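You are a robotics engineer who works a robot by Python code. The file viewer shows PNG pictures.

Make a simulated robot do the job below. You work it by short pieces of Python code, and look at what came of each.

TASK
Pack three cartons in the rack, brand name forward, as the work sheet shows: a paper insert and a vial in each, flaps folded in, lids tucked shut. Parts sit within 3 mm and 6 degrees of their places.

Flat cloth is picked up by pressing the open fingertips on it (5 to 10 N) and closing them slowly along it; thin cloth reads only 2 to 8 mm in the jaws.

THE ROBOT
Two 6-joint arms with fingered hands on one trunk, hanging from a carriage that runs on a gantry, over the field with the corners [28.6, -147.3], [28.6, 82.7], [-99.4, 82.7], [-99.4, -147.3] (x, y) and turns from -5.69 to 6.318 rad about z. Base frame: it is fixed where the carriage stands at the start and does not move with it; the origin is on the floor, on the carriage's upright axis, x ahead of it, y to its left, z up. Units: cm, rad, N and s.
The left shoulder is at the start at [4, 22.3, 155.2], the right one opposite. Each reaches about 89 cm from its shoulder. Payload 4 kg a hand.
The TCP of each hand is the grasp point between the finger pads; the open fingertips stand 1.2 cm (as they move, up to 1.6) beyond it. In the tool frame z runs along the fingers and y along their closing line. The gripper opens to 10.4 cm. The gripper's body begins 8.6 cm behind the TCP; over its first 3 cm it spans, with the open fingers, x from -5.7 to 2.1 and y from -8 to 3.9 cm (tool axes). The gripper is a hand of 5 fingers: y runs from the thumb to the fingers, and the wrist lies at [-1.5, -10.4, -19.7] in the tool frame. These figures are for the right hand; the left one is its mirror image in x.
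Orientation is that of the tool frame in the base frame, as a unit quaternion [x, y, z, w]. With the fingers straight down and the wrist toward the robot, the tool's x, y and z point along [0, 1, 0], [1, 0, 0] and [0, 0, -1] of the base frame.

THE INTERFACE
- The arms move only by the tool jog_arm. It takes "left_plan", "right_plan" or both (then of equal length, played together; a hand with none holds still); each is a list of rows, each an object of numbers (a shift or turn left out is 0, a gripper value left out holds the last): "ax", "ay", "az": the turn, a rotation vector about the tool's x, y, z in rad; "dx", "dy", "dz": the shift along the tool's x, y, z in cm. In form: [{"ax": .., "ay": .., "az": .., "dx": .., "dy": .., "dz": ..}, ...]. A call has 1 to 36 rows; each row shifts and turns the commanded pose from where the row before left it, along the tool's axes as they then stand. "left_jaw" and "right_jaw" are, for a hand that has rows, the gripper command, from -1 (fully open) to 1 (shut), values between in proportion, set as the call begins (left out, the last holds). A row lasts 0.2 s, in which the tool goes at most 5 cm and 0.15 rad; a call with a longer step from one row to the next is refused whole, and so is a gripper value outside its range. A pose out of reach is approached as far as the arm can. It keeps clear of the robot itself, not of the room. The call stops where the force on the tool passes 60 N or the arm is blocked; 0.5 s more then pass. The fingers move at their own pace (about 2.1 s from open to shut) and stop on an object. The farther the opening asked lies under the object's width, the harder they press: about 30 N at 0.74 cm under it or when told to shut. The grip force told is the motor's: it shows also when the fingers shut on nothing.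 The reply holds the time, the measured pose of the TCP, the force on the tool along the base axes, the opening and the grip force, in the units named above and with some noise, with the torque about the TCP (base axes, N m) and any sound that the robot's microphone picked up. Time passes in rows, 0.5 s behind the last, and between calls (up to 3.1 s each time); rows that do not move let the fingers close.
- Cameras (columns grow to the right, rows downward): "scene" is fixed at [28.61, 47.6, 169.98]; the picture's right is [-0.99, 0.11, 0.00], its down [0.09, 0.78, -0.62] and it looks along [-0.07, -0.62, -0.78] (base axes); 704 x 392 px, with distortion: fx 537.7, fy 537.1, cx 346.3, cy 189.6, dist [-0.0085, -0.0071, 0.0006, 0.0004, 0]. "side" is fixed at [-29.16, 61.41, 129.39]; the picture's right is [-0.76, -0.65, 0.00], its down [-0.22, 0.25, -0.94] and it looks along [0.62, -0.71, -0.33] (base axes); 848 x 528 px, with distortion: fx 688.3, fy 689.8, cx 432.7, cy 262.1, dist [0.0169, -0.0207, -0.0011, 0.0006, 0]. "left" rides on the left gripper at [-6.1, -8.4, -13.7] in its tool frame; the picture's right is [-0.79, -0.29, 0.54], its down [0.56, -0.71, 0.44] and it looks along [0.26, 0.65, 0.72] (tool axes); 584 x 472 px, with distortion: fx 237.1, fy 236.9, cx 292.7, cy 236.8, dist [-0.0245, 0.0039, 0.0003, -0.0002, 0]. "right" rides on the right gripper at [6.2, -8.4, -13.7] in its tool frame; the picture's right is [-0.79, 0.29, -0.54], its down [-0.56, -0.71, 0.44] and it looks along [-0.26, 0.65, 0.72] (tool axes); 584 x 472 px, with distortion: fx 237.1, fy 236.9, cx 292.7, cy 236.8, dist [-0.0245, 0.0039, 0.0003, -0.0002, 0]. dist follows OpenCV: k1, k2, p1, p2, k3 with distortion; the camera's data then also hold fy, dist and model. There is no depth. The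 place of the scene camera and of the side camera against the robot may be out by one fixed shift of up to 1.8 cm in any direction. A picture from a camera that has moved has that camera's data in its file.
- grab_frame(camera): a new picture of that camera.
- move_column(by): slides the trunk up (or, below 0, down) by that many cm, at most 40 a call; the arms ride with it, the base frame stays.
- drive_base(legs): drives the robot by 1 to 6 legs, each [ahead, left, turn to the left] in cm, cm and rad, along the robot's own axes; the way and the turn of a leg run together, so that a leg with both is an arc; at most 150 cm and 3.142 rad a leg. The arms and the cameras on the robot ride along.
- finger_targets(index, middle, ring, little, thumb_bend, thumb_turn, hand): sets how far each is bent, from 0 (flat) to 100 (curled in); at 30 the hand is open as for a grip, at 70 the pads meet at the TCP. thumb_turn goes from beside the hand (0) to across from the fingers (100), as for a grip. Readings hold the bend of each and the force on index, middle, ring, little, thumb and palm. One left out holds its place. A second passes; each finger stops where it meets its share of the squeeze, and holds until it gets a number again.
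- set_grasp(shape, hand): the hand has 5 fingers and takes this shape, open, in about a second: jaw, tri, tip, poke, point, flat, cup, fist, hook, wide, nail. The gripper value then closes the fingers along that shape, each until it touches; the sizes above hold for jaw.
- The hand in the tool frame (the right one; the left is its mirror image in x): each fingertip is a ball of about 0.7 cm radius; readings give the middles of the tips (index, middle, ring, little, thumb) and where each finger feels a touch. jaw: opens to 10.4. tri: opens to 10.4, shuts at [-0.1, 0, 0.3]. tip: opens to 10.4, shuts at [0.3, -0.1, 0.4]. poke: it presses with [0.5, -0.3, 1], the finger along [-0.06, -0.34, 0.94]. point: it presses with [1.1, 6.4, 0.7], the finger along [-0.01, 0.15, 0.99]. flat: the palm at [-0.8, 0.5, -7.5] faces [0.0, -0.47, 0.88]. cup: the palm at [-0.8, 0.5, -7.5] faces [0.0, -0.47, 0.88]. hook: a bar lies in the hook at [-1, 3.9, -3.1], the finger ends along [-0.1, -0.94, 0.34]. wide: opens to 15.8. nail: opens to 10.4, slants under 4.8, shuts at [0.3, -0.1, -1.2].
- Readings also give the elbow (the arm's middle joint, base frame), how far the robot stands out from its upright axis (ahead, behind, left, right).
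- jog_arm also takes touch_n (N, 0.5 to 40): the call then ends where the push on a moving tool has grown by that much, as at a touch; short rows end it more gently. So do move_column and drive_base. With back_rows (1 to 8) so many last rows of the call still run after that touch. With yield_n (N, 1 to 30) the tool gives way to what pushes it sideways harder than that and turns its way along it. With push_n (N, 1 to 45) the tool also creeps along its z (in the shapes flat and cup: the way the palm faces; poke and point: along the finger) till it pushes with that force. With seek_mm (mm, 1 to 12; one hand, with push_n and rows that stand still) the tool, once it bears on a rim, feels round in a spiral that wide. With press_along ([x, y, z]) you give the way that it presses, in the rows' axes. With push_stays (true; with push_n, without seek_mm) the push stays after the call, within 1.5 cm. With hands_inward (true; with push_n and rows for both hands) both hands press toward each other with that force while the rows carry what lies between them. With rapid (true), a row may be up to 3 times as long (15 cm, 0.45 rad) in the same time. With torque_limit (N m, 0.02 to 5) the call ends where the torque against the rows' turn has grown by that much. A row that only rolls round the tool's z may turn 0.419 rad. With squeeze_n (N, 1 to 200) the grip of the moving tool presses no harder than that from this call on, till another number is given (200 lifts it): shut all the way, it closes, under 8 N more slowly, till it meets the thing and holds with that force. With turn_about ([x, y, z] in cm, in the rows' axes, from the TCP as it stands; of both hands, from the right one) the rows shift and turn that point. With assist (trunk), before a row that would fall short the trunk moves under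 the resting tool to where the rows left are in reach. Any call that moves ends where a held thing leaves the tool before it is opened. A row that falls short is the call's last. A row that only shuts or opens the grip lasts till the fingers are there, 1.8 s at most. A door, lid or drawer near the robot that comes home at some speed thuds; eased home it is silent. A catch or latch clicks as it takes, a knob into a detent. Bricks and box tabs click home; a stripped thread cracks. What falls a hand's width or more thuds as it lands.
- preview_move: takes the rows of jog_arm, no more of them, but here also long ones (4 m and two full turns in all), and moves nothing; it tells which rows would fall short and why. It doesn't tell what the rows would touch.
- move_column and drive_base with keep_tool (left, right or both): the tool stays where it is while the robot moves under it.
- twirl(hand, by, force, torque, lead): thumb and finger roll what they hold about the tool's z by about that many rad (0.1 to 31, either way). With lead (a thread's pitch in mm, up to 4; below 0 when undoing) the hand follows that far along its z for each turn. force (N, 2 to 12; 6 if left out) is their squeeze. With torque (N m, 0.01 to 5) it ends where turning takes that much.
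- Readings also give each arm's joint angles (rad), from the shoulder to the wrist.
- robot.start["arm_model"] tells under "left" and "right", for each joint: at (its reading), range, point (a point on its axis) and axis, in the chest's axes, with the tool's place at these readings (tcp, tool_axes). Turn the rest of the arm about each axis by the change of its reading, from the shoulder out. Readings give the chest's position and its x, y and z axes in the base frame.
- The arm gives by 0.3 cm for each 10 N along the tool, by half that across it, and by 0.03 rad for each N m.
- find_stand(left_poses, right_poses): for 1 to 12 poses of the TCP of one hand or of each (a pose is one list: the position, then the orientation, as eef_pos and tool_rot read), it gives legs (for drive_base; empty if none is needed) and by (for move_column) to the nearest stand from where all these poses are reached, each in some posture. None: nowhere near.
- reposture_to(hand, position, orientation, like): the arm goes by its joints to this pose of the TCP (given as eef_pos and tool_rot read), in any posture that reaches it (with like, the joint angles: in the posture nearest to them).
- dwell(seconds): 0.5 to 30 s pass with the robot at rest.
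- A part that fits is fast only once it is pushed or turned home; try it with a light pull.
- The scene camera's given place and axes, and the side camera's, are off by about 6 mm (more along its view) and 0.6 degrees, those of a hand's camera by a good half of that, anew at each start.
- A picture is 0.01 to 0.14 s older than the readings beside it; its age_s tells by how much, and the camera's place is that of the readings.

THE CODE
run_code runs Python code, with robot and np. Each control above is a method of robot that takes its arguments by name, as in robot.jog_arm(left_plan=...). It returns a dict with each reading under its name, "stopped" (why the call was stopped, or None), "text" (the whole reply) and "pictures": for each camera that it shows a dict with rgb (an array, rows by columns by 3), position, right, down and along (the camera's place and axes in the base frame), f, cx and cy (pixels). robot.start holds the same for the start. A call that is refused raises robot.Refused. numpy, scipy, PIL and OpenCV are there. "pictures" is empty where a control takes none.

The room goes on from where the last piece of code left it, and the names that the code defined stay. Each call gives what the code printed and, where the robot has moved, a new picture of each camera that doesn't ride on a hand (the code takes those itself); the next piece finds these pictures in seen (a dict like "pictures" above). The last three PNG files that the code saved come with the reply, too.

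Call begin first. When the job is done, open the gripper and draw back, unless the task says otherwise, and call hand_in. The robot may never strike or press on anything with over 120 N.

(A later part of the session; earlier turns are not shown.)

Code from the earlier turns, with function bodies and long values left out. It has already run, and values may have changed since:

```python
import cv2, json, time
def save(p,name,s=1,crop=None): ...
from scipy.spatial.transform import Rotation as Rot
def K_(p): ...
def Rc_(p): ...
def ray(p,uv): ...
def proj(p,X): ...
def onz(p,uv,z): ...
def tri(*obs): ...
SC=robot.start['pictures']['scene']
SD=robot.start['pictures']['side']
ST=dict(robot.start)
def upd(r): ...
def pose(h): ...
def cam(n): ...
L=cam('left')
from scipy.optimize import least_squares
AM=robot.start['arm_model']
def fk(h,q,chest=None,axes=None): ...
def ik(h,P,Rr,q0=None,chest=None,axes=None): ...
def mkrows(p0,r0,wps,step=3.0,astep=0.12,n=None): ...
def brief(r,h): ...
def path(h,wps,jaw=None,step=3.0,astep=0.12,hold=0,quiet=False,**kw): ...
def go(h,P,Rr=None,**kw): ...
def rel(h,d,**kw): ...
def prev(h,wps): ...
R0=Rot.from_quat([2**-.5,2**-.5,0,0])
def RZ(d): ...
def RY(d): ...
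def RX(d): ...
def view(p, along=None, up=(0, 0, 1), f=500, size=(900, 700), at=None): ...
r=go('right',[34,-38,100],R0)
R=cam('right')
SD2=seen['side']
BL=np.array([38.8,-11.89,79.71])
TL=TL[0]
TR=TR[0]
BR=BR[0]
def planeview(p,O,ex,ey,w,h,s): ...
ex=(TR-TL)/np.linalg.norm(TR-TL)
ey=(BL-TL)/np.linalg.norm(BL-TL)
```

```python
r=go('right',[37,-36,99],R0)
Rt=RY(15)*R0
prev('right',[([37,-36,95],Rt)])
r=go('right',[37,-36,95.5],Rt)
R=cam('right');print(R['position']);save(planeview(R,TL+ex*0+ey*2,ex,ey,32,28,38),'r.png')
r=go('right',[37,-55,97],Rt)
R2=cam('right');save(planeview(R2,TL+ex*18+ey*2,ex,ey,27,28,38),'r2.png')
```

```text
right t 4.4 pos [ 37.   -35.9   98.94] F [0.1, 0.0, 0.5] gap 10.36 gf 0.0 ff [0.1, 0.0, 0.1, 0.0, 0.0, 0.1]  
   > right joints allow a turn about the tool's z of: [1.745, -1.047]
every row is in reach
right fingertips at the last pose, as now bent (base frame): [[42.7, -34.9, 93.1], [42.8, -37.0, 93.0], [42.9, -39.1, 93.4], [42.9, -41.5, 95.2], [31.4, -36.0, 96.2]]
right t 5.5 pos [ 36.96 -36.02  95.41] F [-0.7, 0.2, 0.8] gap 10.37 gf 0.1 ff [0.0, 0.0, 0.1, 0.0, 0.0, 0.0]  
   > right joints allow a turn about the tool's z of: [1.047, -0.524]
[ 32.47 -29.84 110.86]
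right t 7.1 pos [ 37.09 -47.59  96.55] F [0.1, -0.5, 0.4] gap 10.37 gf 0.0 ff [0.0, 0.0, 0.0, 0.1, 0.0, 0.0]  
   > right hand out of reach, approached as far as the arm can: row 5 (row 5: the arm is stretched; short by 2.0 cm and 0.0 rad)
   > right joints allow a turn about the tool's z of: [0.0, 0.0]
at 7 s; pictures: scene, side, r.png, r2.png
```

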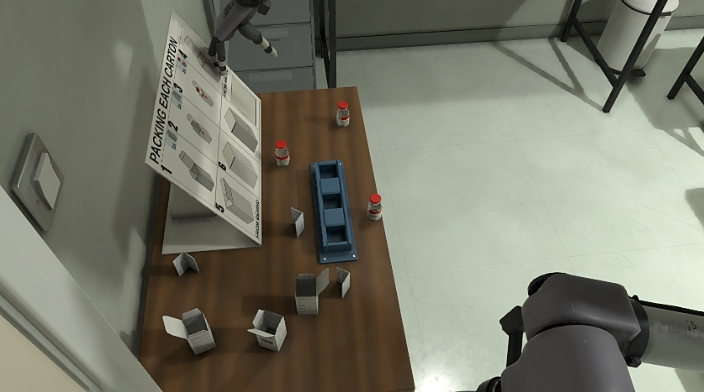

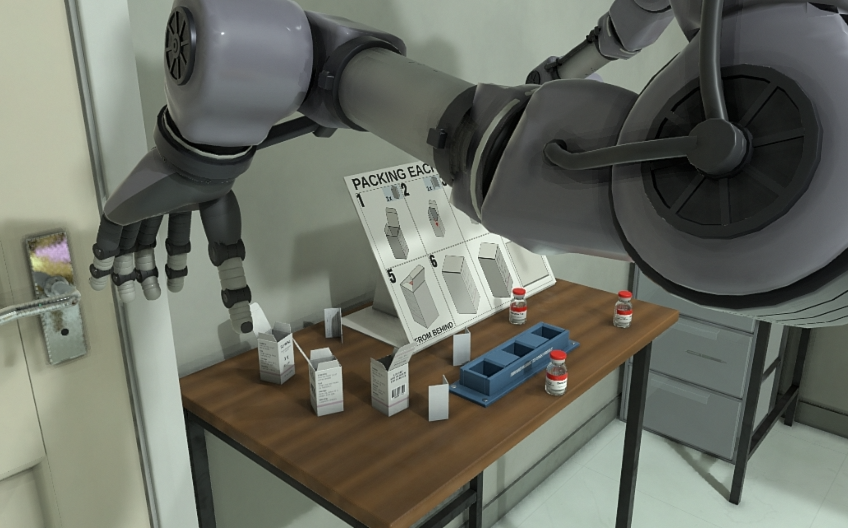

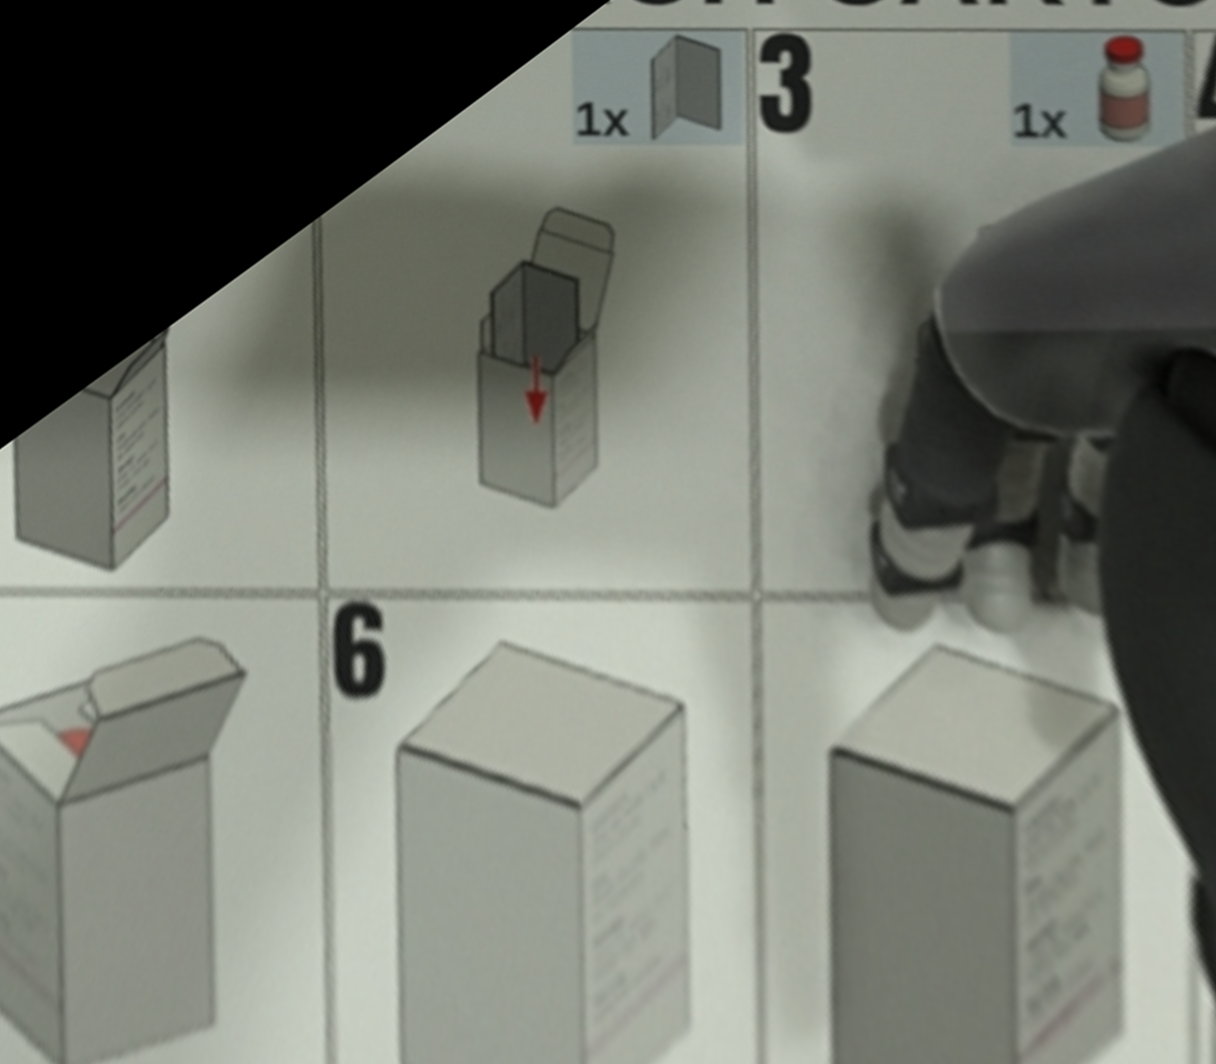

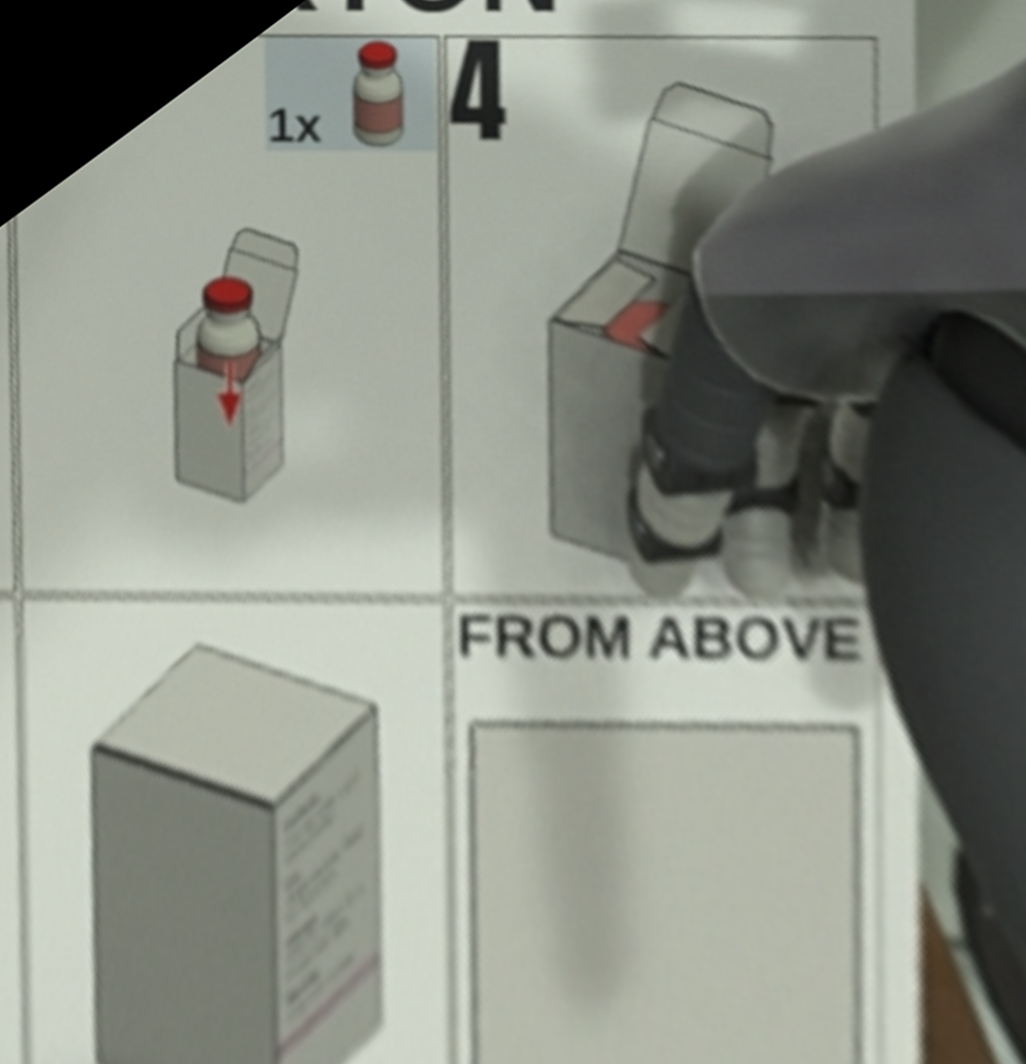

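```python
r=go('right',[27,-38,106],R0)
r=go('left',[20,30,116],R0)
r=upd(robot.drive_base(legs=[[0,-8,0]])); 
r=upd(robot.move_column(by=-8)); print(r['text'])
VIEWS=[]
def snap(n,tag=''):
    p=cam(n); p['name']=n; p['tag']=tag; 
    if n in('left','right'): p['tcp']=pose(n)
    VIEWS.append(p); return p
L=snap('left');R=snap('right')
save(L,'l.png',2); save(R,'r.png',2)
```

```text
right t 9.3 pos [ 27.01 -38.14 106.14] F [0.2, -0.2, -0.2] gap 10.37 gf 0.1 ff [0.0, 0.1, 0.0, 0.0, 0.1, 0.1]  
   > right joints allow a turn about the tool's z of: [2.269, -1.92]
left t 10.7 pos [ 19.99  30.23 116.02] F [-0.5, -0.5, -0.7] gap 10.4 gf 0.1 ff [0.0, 0.1, 0.1, 0.0, 0.0, 0.0]  
   > left joints allow a turn about the tool's z of: [1.745, -0.698]
clock: 13.6
left_eef_pos: [19.93, 22.05, 108.21]
left_tool_rot: [0.708, 0.706, 0.0, 0.0]
left_ft_force: [-0.2, -0.4, -0.5]
left_wrist_torque: [0.01, -0.01, 0.01]
left_finger_gap: 10.4
left_finger_force: 0.0
left_shape: jaw
left_bend: [30.0, 30.0, 30.0, 30.0, 30.0, 98.0]
left_finger forces: [0.0, 0.0, 0.0, 0.0, 0.0, 0.1]
left_fingertips: [[-1.09, 5.81, 0.34], [1.04, 5.92, 0.4], [3.11, 5.94, 0.09], [5.47, 5.56, -1.73], [0.02, -5.84, 0.23]]
left_joint angles: [-0.182, 0.215, 0.0, 2.323, 0.145, -1.485, 0.147]
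left_elbow: [-18.56, 21.62, 113.61]
right_eef_pos: [27.07, -46.13, 98.02]
right_tool_rot: [0.708, 0.706, -0.001, -0.004]
right_ft_force: [0.2, 0.4, 0.1]
right_wrist_torque: [0.01, -0.02, -0.01]
right_finger_gap: 10.37
right_finger_force: 0.0
right_shape: jaw
right_bend: [30.0, 30.0, 30.0, 30.0, 30.0, 98.0]
right_finger forces: [0.0, 0.0, 0.0, 0.1, 0.0, 0.0]
right_fingertips: [[1.03, 5.79, 0.28], [-1.01, 5.91, 0.48], [-3.1, 5.93, 0.04], [-5.45, 5.53, -1.84], [0.0, -5.85, 0.14]]
right_joint angles: [-0.058, 0.377, 0.0, 1.813, 0.325, -1.103, 0.099]
right_elbow: [-14.82, -43.15, 115.2]
trunk travel left (down, up): [-64.4, 15.6]
robot x, y, heading: [-19.96, -8.21, 0.0]
stands out: [54.5, 9.4, 36.6, 44.2]
chest position: [-19.88, -8.13, 147.26]
chest axes: [[1.0, -0.002, 0.0], [0.002, 1.0, 0.0], [0.0, 0.0, 1.0]]
at 14 s; pictures: scene, side, l.png, r.png
```

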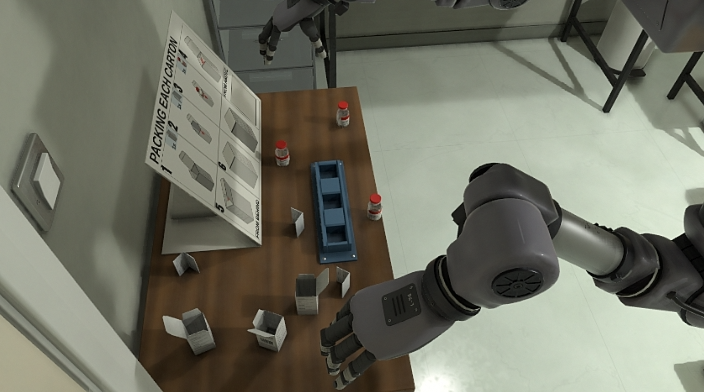

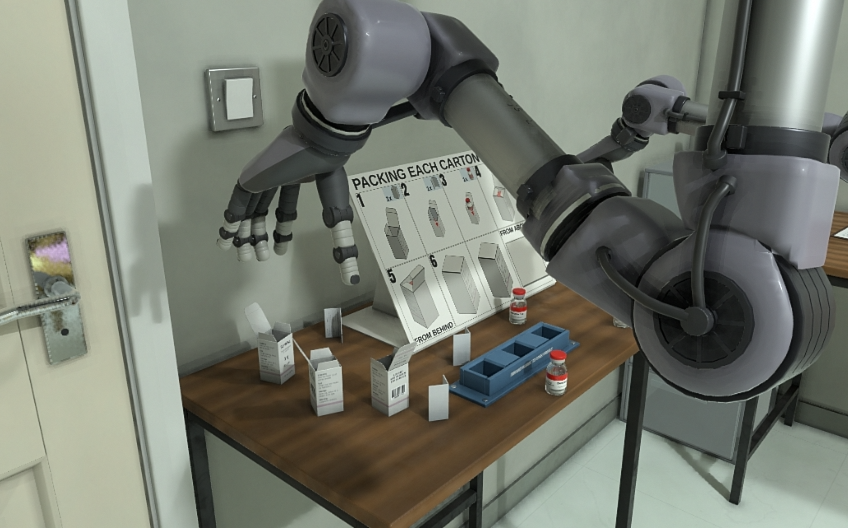

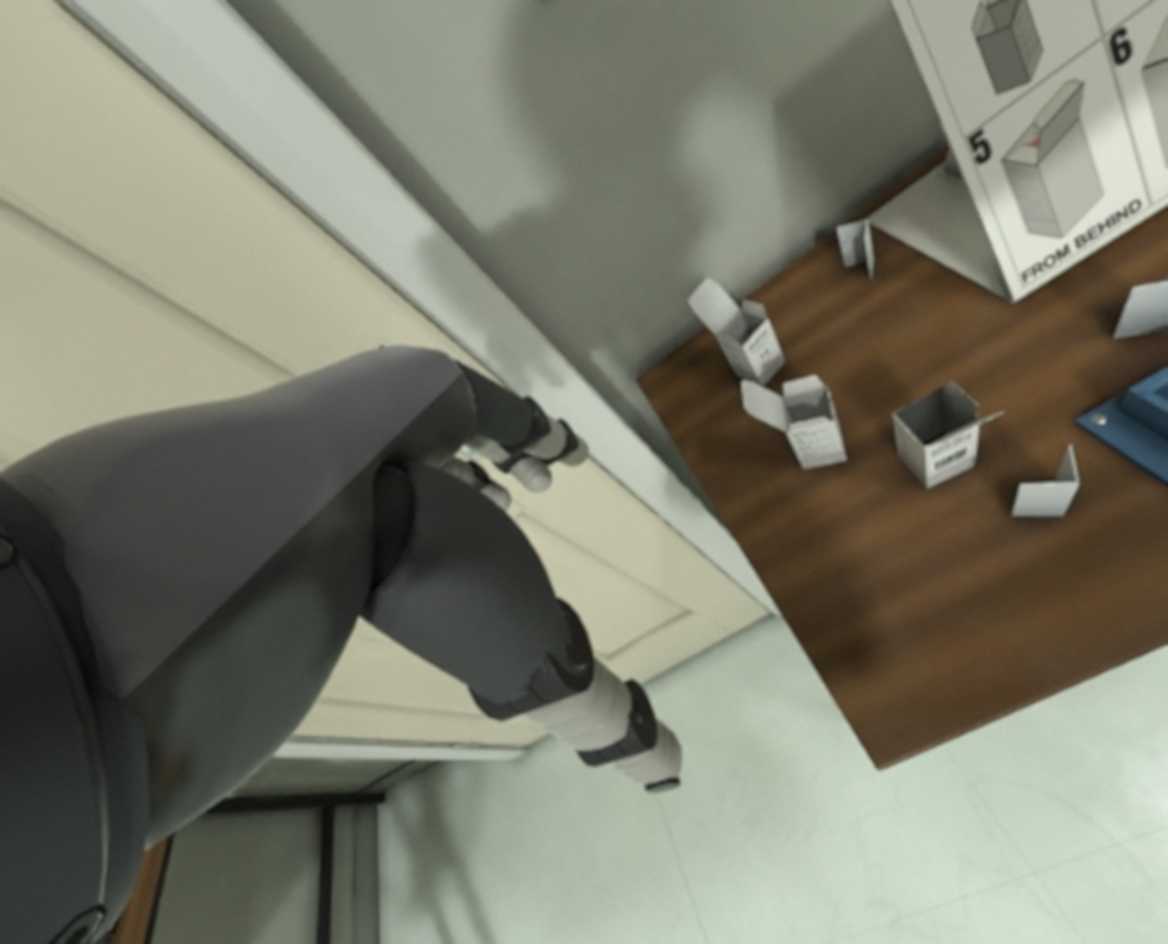

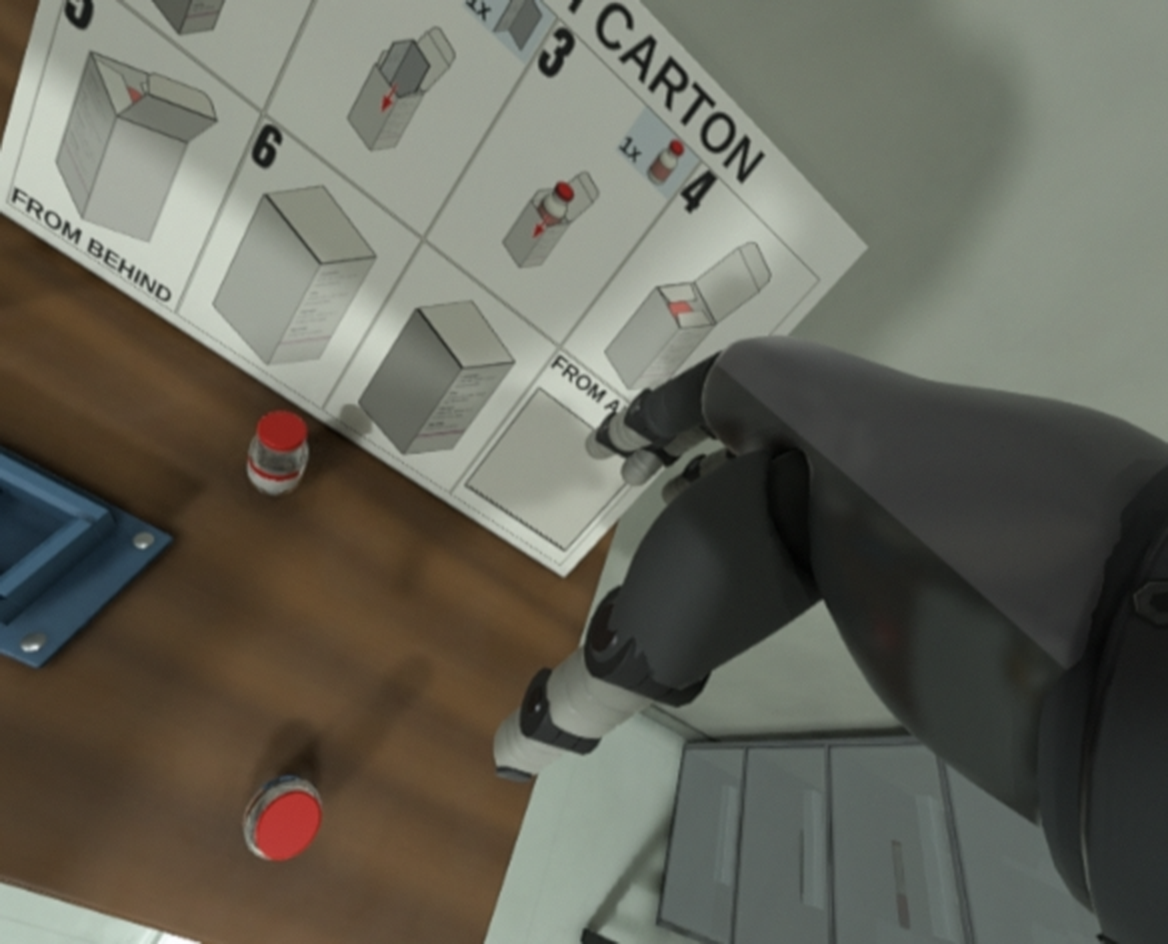

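```python
for i in range(5):
    r=upd(robot.dwell(seconds=0.5)); p=cam('right')
    print(r['right_eef_pos'],r['right_tool_rot'],p['position'],np.round(p['along']*100,2),r['right_joint angles'],r['chest position'],r['right_ft_force'])
for P,Rr in [([27,-36,100],R0),([27,-26,98],R0),([28,-24,100],RZ(30)*R0),([24,-36,99],RZ(-30)*R0),([22,-28,99],RZ(-50)*R0),([28,-20,100],RZ(60)*R0),([27,-30,99],RY(20)*R0),([27,-30,102],RY(-20)*R0),([27,-30,101],RX(25)*R0),([27,-30,101],RX(-20)*R0)]:
    q,e=ik('right',np.array(P,float),Rr);print(P,q,round(e,2),fk('right',q)[2][3])
```

```text
[27.08, -46.13, 97.99] [0.708, 0.706, -0.001, -0.004] [ 18.72 -40.1  111.83] [ 64.09 -25.49 -72.4 ] [-0.058, 0.377, 0.0, 1.813, 0.325, -1.101, 0.099] [-19.88, -8.13, 147.26] [-0.1, 0.7, 0.0]
[27.07, -46.13, 97.98] [0.708, 0.706, -0.001, -0.004] [ 18.72 -40.1  111.82] [ 64.09 -25.49 -72.41] [-0.058, 0.377, 0.0, 1.813, 0.325, -1.101, 0.099] [-19.88, -8.13, 147.26] [-0.8, 0.1, -0.7]
[27.07, -46.13, 97.98] [0.708, 0.706, -0.001, -0.004] [ 18.72 -40.1  111.82] [ 64.09 -25.48 -72.41] [-0.058, 0.375, 0.0, 1.813, 0.325, -1.101, 0.099] [-19.88, -8.13, 147.26] [1.0, 0.0, 0.8]
[27.07, -46.13, 97.98] [0.708, 0.706, -0.001, -0.004] [ 18.72 -40.1  111.82] [ 64.09 -25.49 -72.41] [-0.058, 0.377, 0.0, 1.813, 0.325, -1.101, 0.099] [-19.88, -8.13, 147.26] [0.9, -1.0, -0.2]
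[27.07, -46.13, 97.98] [0.708, 0.706, -0.001, -0.004] [ 18.72 -40.1  111.81] [ 64.09 -25.49 -72.41] [-0.058, 0.375, 0.0, 1.813, 0.325, -1.101, 0.099] [-19.88, -8.13, 147.26] [-0.5, -0.1, -0.1]
[27, -36, 100] [-0.02  0.03  0.    1.92  0.02 -1.25  0.01] 0.0 [-13.74 -31.4  112.79]
[27, -26, 98] [-0.03 -0.32  0.    1.82 -0.27 -1.14 -0.09] 0.0 [-13.8  -19.76 114.47]
[28, -24, 100] [ 0.07 -0.21  0.    1.86  0.13 -1.37 -0.56] 0.0 [-10.64 -23.31 113.87]
[24, -36, 99] [-0.09 -0.16  0.    1.88 -0.46 -1.21  0.49] 0.0 [-15.87 -25.03 113.14]
[22, -28, 99] [-0.07 -0.4   0.    1.77 -0.81 -1.25  0.83] 2.35 [-15.1  -17.   115.45]
[28, -20, 100] [ 0.18 -0.19  0.    1.76  0.36 -1.59 -0.97] 0.0 [ -6.81 -23.87 114.59]
[27, -30, 99] [ 0.2  -0.16  0.    1.69 -0.15 -1.59 -0.02] 0.0 [ -6.27 -25.1  114.52]
[27, -30, 102] [-0.21 -0.22  0.    2.01 -0.11 -0.8  -0.13] 0.0 [-19.82 -23.   113.75]
[27, -30, 101] [-0.05  0.13  0.    1.95  0.47 -1.21  0.19] 0.0 [-14.58 -34.89 113.03]
[27, -30, 101] [-0.02 -0.4   0.    1.79 -0.66 -1.08 -0.17] 0.0 [-13.46 -17.08 115.5 ]
at 16 s; pictures: scene, side
```

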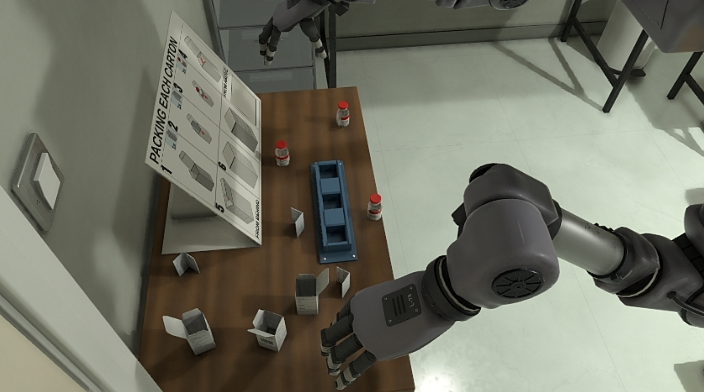

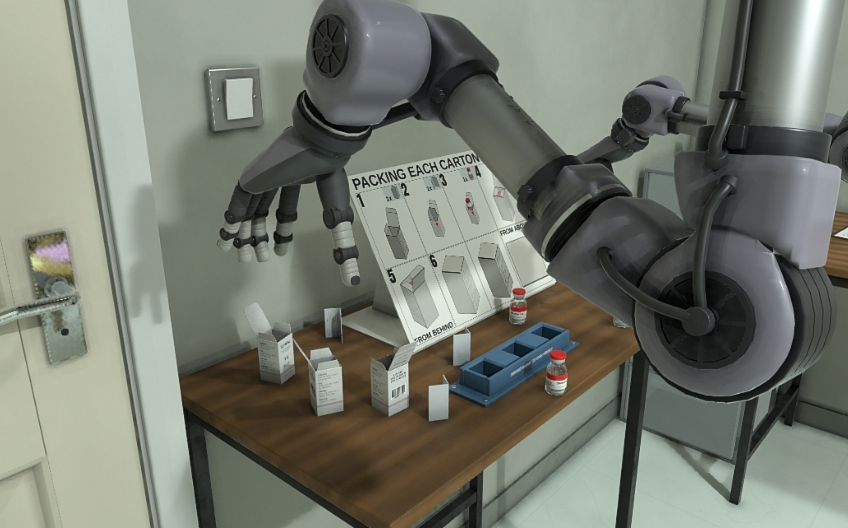

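```python
def montage(ims,cols,s=1):
    ims=[np.asarray(i['rgb'] if isinstance(i,dict) else i).astype(np.uint8) for i in ims]
    if s!=1: ims=[cv2.resize(i,None,fx=s,fy=s,interpolation=cv2.INTER_CUBIC if s>1 else cv2.INTER_AREA) for i in ims]
    H=max(i.shape[0] for i in ims);W=max(i.shape[1] for i in ims)
    out=np.zeros((H*((len(ims)+cols-1)//cols),W*cols,3),np.uint8)
    for k,i in enumerate(ims): out[(k//cols)*H:(k//cols)*H+i.shape[0],(k%cols)*W:(k%cols)*W+i.shape[1]]=i
    return out
for P,Rr in [([27,-36,99],R0),([27,-26,97],R0),([28,-24,99],RZ(30)*R0),([28,-22,100],RZ(60)*R0),([30,-32,100],RZ(25)*RY(25)*R0),([27,-30,99],RY(20)*R0),([27,-32,102],RY(-20)*R0),([27,-30,101],RX(25)*R0),([27,-34,101],RX(-20)*R0),([24,-36,99],RZ(-30)*R0),([20,-36,99],RZ(-50)*RY(10)*R0),([22,-30,98],RZ(-20)*RY(15)*R0)]:
    r=go('right',P,Rr,quiet=True); upd(robot.dwell(seconds=0.5)); print(pose('right')[0]-P); snap('right','cal')
save(montage([v for v in VIEWS if v['tag']=='cal'],4,0.75),'m.png')
```

```text
[-0.21  0.11  0.15]
[-0.01 -3.43  0.55]
[-0.57 -3.33 -0.9 ]
[ 0.18  0.22 -0.05]
[-0.23 -0.2  -0.05]
[0.   0.   0.14]
[ 0.04  0.24 -0.08]
[ 0.01 -0.1   0.02]
[0.08 0.96 0.  ]
[0.06 0.02 0.02]
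[-0.03 -0.13  0.15]
[-1.31 -3.8   0.8 ]
at 39 s; pictures: scene, side, m.png
```

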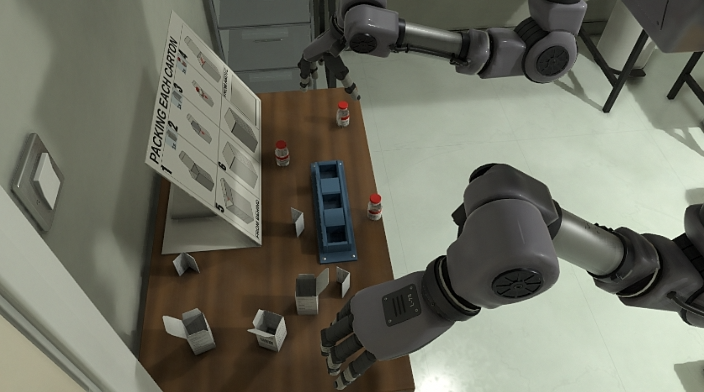

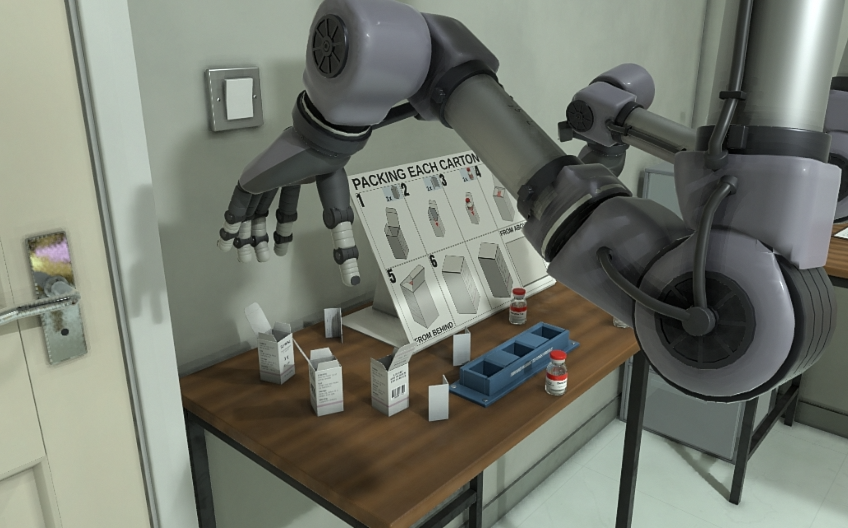

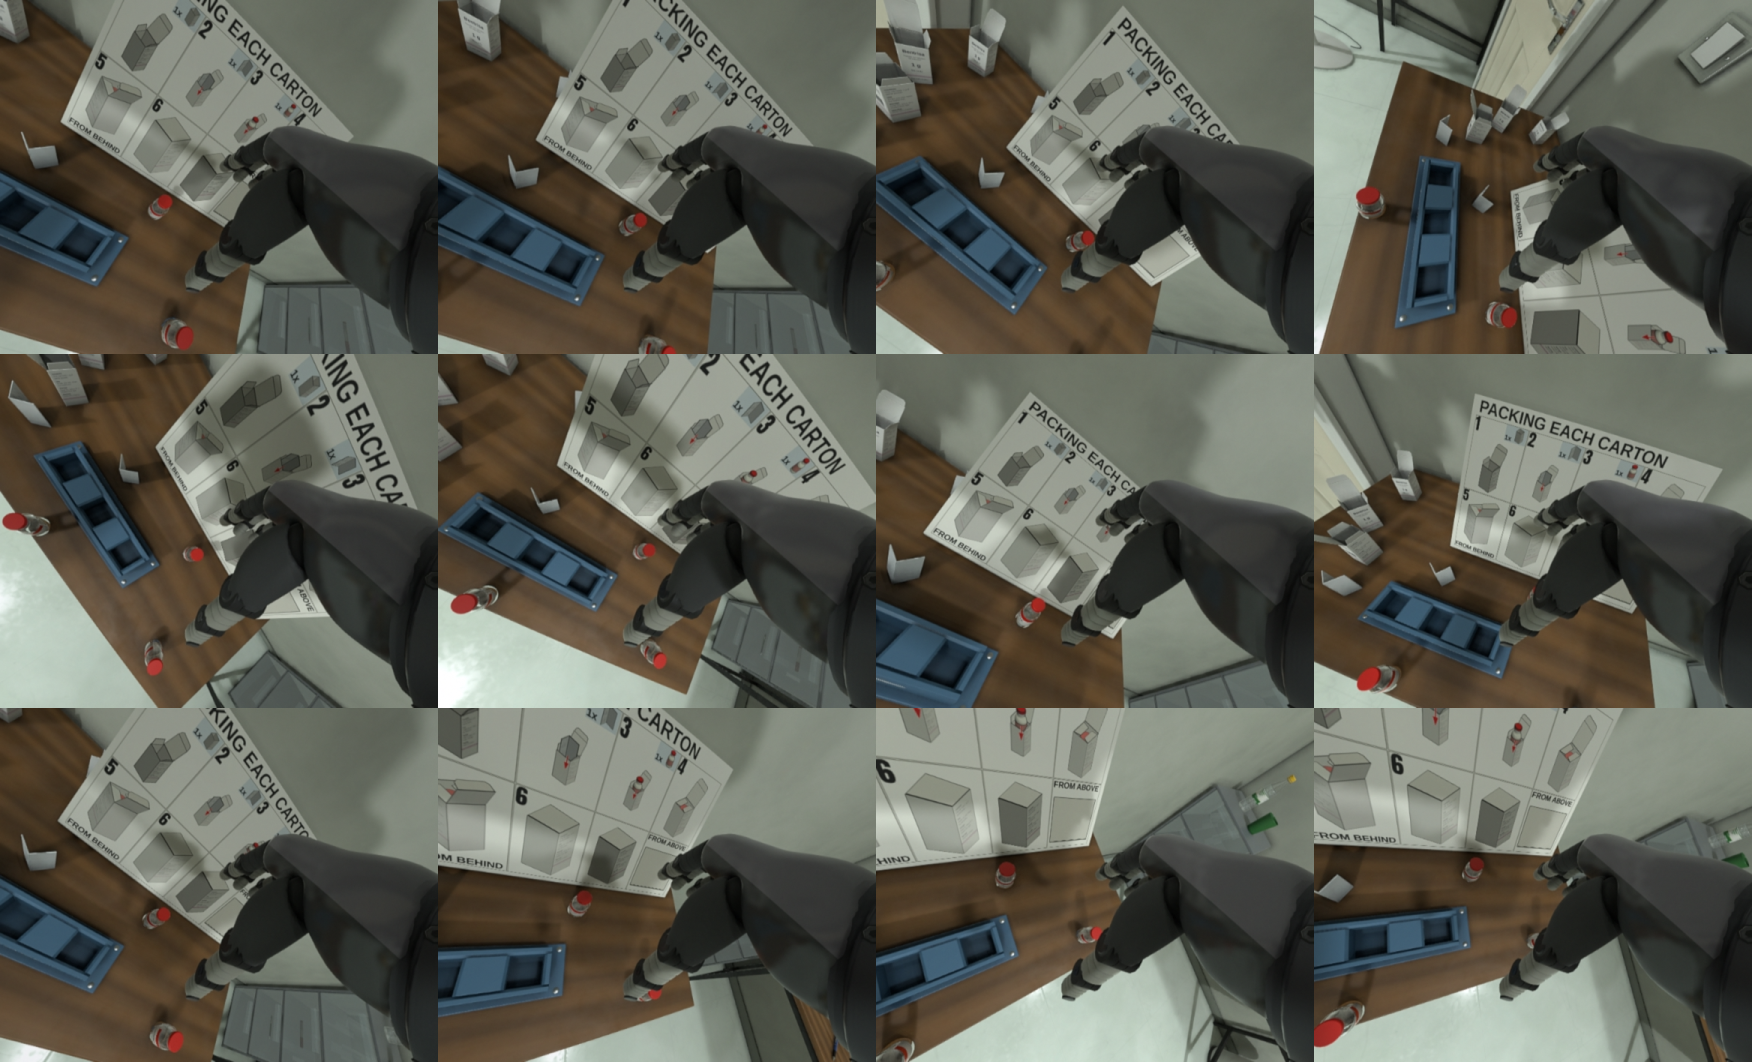

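```python
KNOWN=set(robot.start.keys())
def notes(r): return [l for l in r['text'].split('\n') if l.split(':')[0] not in KNOWN and l.strip() and 'joints allow' not in l]
def brief(r,h):
    p,q=pose(h)
    print(h,'t',r.get('clock'),'pos',p,'F',ST[h+'_ft_force'],'gap',ST[h+'_finger_gap'],'gf',ST[h+'_finger_force'],'ff',ST[h+'_finger forces'],'STOP:' if r['stopped'] else '',r['stopped'] or '')
    for l in notes(r): print('   >',l)
def path(h,wps,jaw=None,step=3.0,astep=0.12,hold=0,quiet=False,**kw):
    p0,r0=pose(h); rows=mkrows(p0,r0,wps,step,astep)+[dict(dx=0.)]*hold
    while rows:
        a=dict(kw); a[h+'_plan']=rows[:36]; rows=rows[36:]
        if jaw is not None: a[h+'_jaw']=float(jaw)
        r=upd(robot.jog_arm(**a))
        if r['stopped'] or 'out of reach' in r['text']: break
    if not quiet or r['stopped'] or notes(r): brief(r,h)
    return r
r=go('right',[15,-42,104],R0)
r=upd(robot.drive_base(legs=[[0,-27,0]])); print(ST['chest position'],ST['robot x, y, heading'],notes(r))
for P,Rr in [([27,-8,100],R0),([27,-13,98],R0),([28,-12,100],RZ(-30)*R0),([28,-14,100],RZ(-60)*R0),([30,-8,100],RZ(-25)*RY(25)*R0),([27,-12,99],RY(20)*R0),([27,-10,102],RY(-20)*R0),([27,-12,101],RX(-25)*R0),([27,-6,101],RX(20)*R0),([24,-7,99],RZ(20)*R0),([26,-2,103],RZ(-45)*RX(-15)*R0)]:
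    r=go('left',P,Rr,quiet=True); upd(robot.dwell(seconds=0.5)); print(pose('left')[0]-P); snap('left','cal')
save(montage([v for v in VIEWS if v['tag']=='cal' and v['name']=='left'],4,0.75),'m.png')
```

```text
right t 41.0 pos [ 15.03 -41.94 103.76] F [0.2, 0.7, 0.3] gap 10.37 gf 0.1 ff [0.0, 0.1, 0.1, 0.1, 0.1, 0.0]  
[-19.94, -35.27, 147.14] [-19.39, -35.36, -0.004] []
[ 0.11 -0.31  0.03]
[-0.11  0.11 -0.17]
[0.03 0.06 0.12]
[ 0.06  0.04 -0.07]
[-0.03 -0.03  0.14]
[-0.06 -0.12 -0.05]
[ 0.1   0.17 -0.21]
[0.04 0.04 0.21]
[ 0.02 -0.11  0.04]
[-0.11  0.08 -0.23]
[ 0.01 -0.07  0.1 ]
at 66 s; pictures: scene, side, m.png
```

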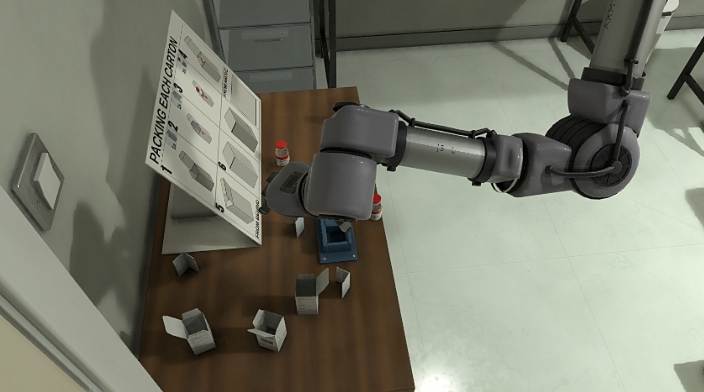

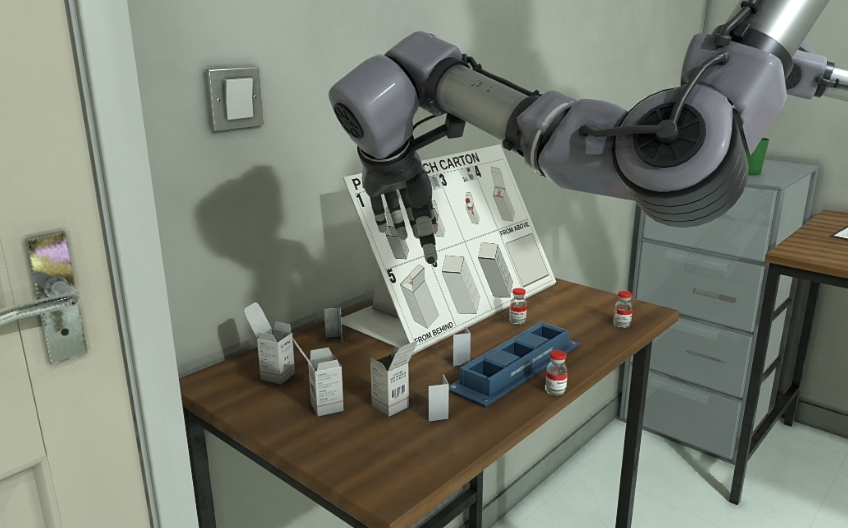

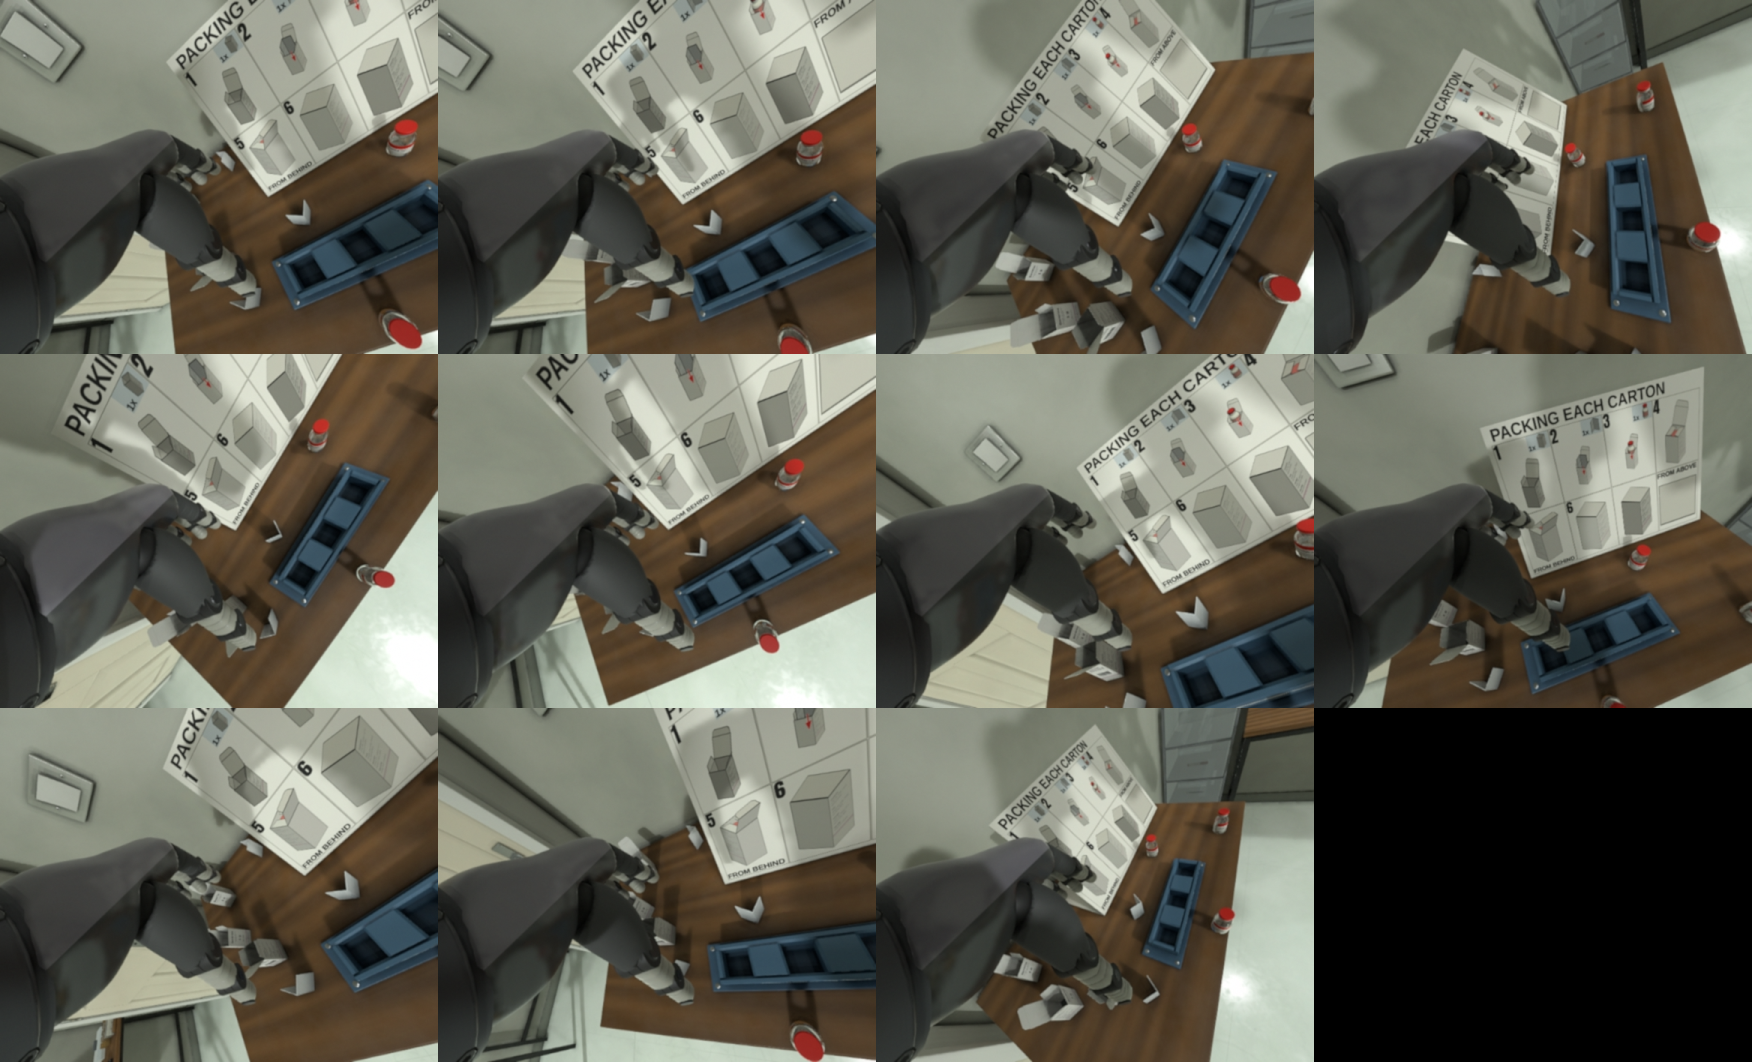

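```python
SC=dict(seen['scene']);SD=dict(seen['side'])
SC0=dict(robot.start['pictures']['scene']);SC0['name']='scene';SD0=dict(SD2);SD0['name']='side';SD1=dict(SD);SD1['name']='side'
CV=[v for v in VIEWS if v['tag']=='cal']+[SC0,SD1]
ey=ey-ex*(ex@ey);ey/=np.linalg.norm(ey)
S=14;O=TL-2*ex-2*ey
def hp(im,sg=8):
    g=cv2.cvtColor(im,cv2.COLOR_RGB2GRAY).astype(np.float32);g=np.log(g+10);return g-cv2.GaussianBlur(g,(0,0),sg)
RECT=[planeview(v,O,ex,ey,48,34,S) for v in CV]
G=[hp(i) for i in RECT]
ref=19
save(montage([RECT[ref],RECT[0],RECT[9],RECT[-1]],2),'m.png')
TOP=[planeview(v,[38,-3,78.6],[0,-1,0],[-1,0,0],36,24,16) for v in CV]
save(montage([TOP[k] for k in (3,4,5,14,15,16,23,24)],3),'m2.png')
```

```text
at 66 s; pictures: m.png, m2.png
```

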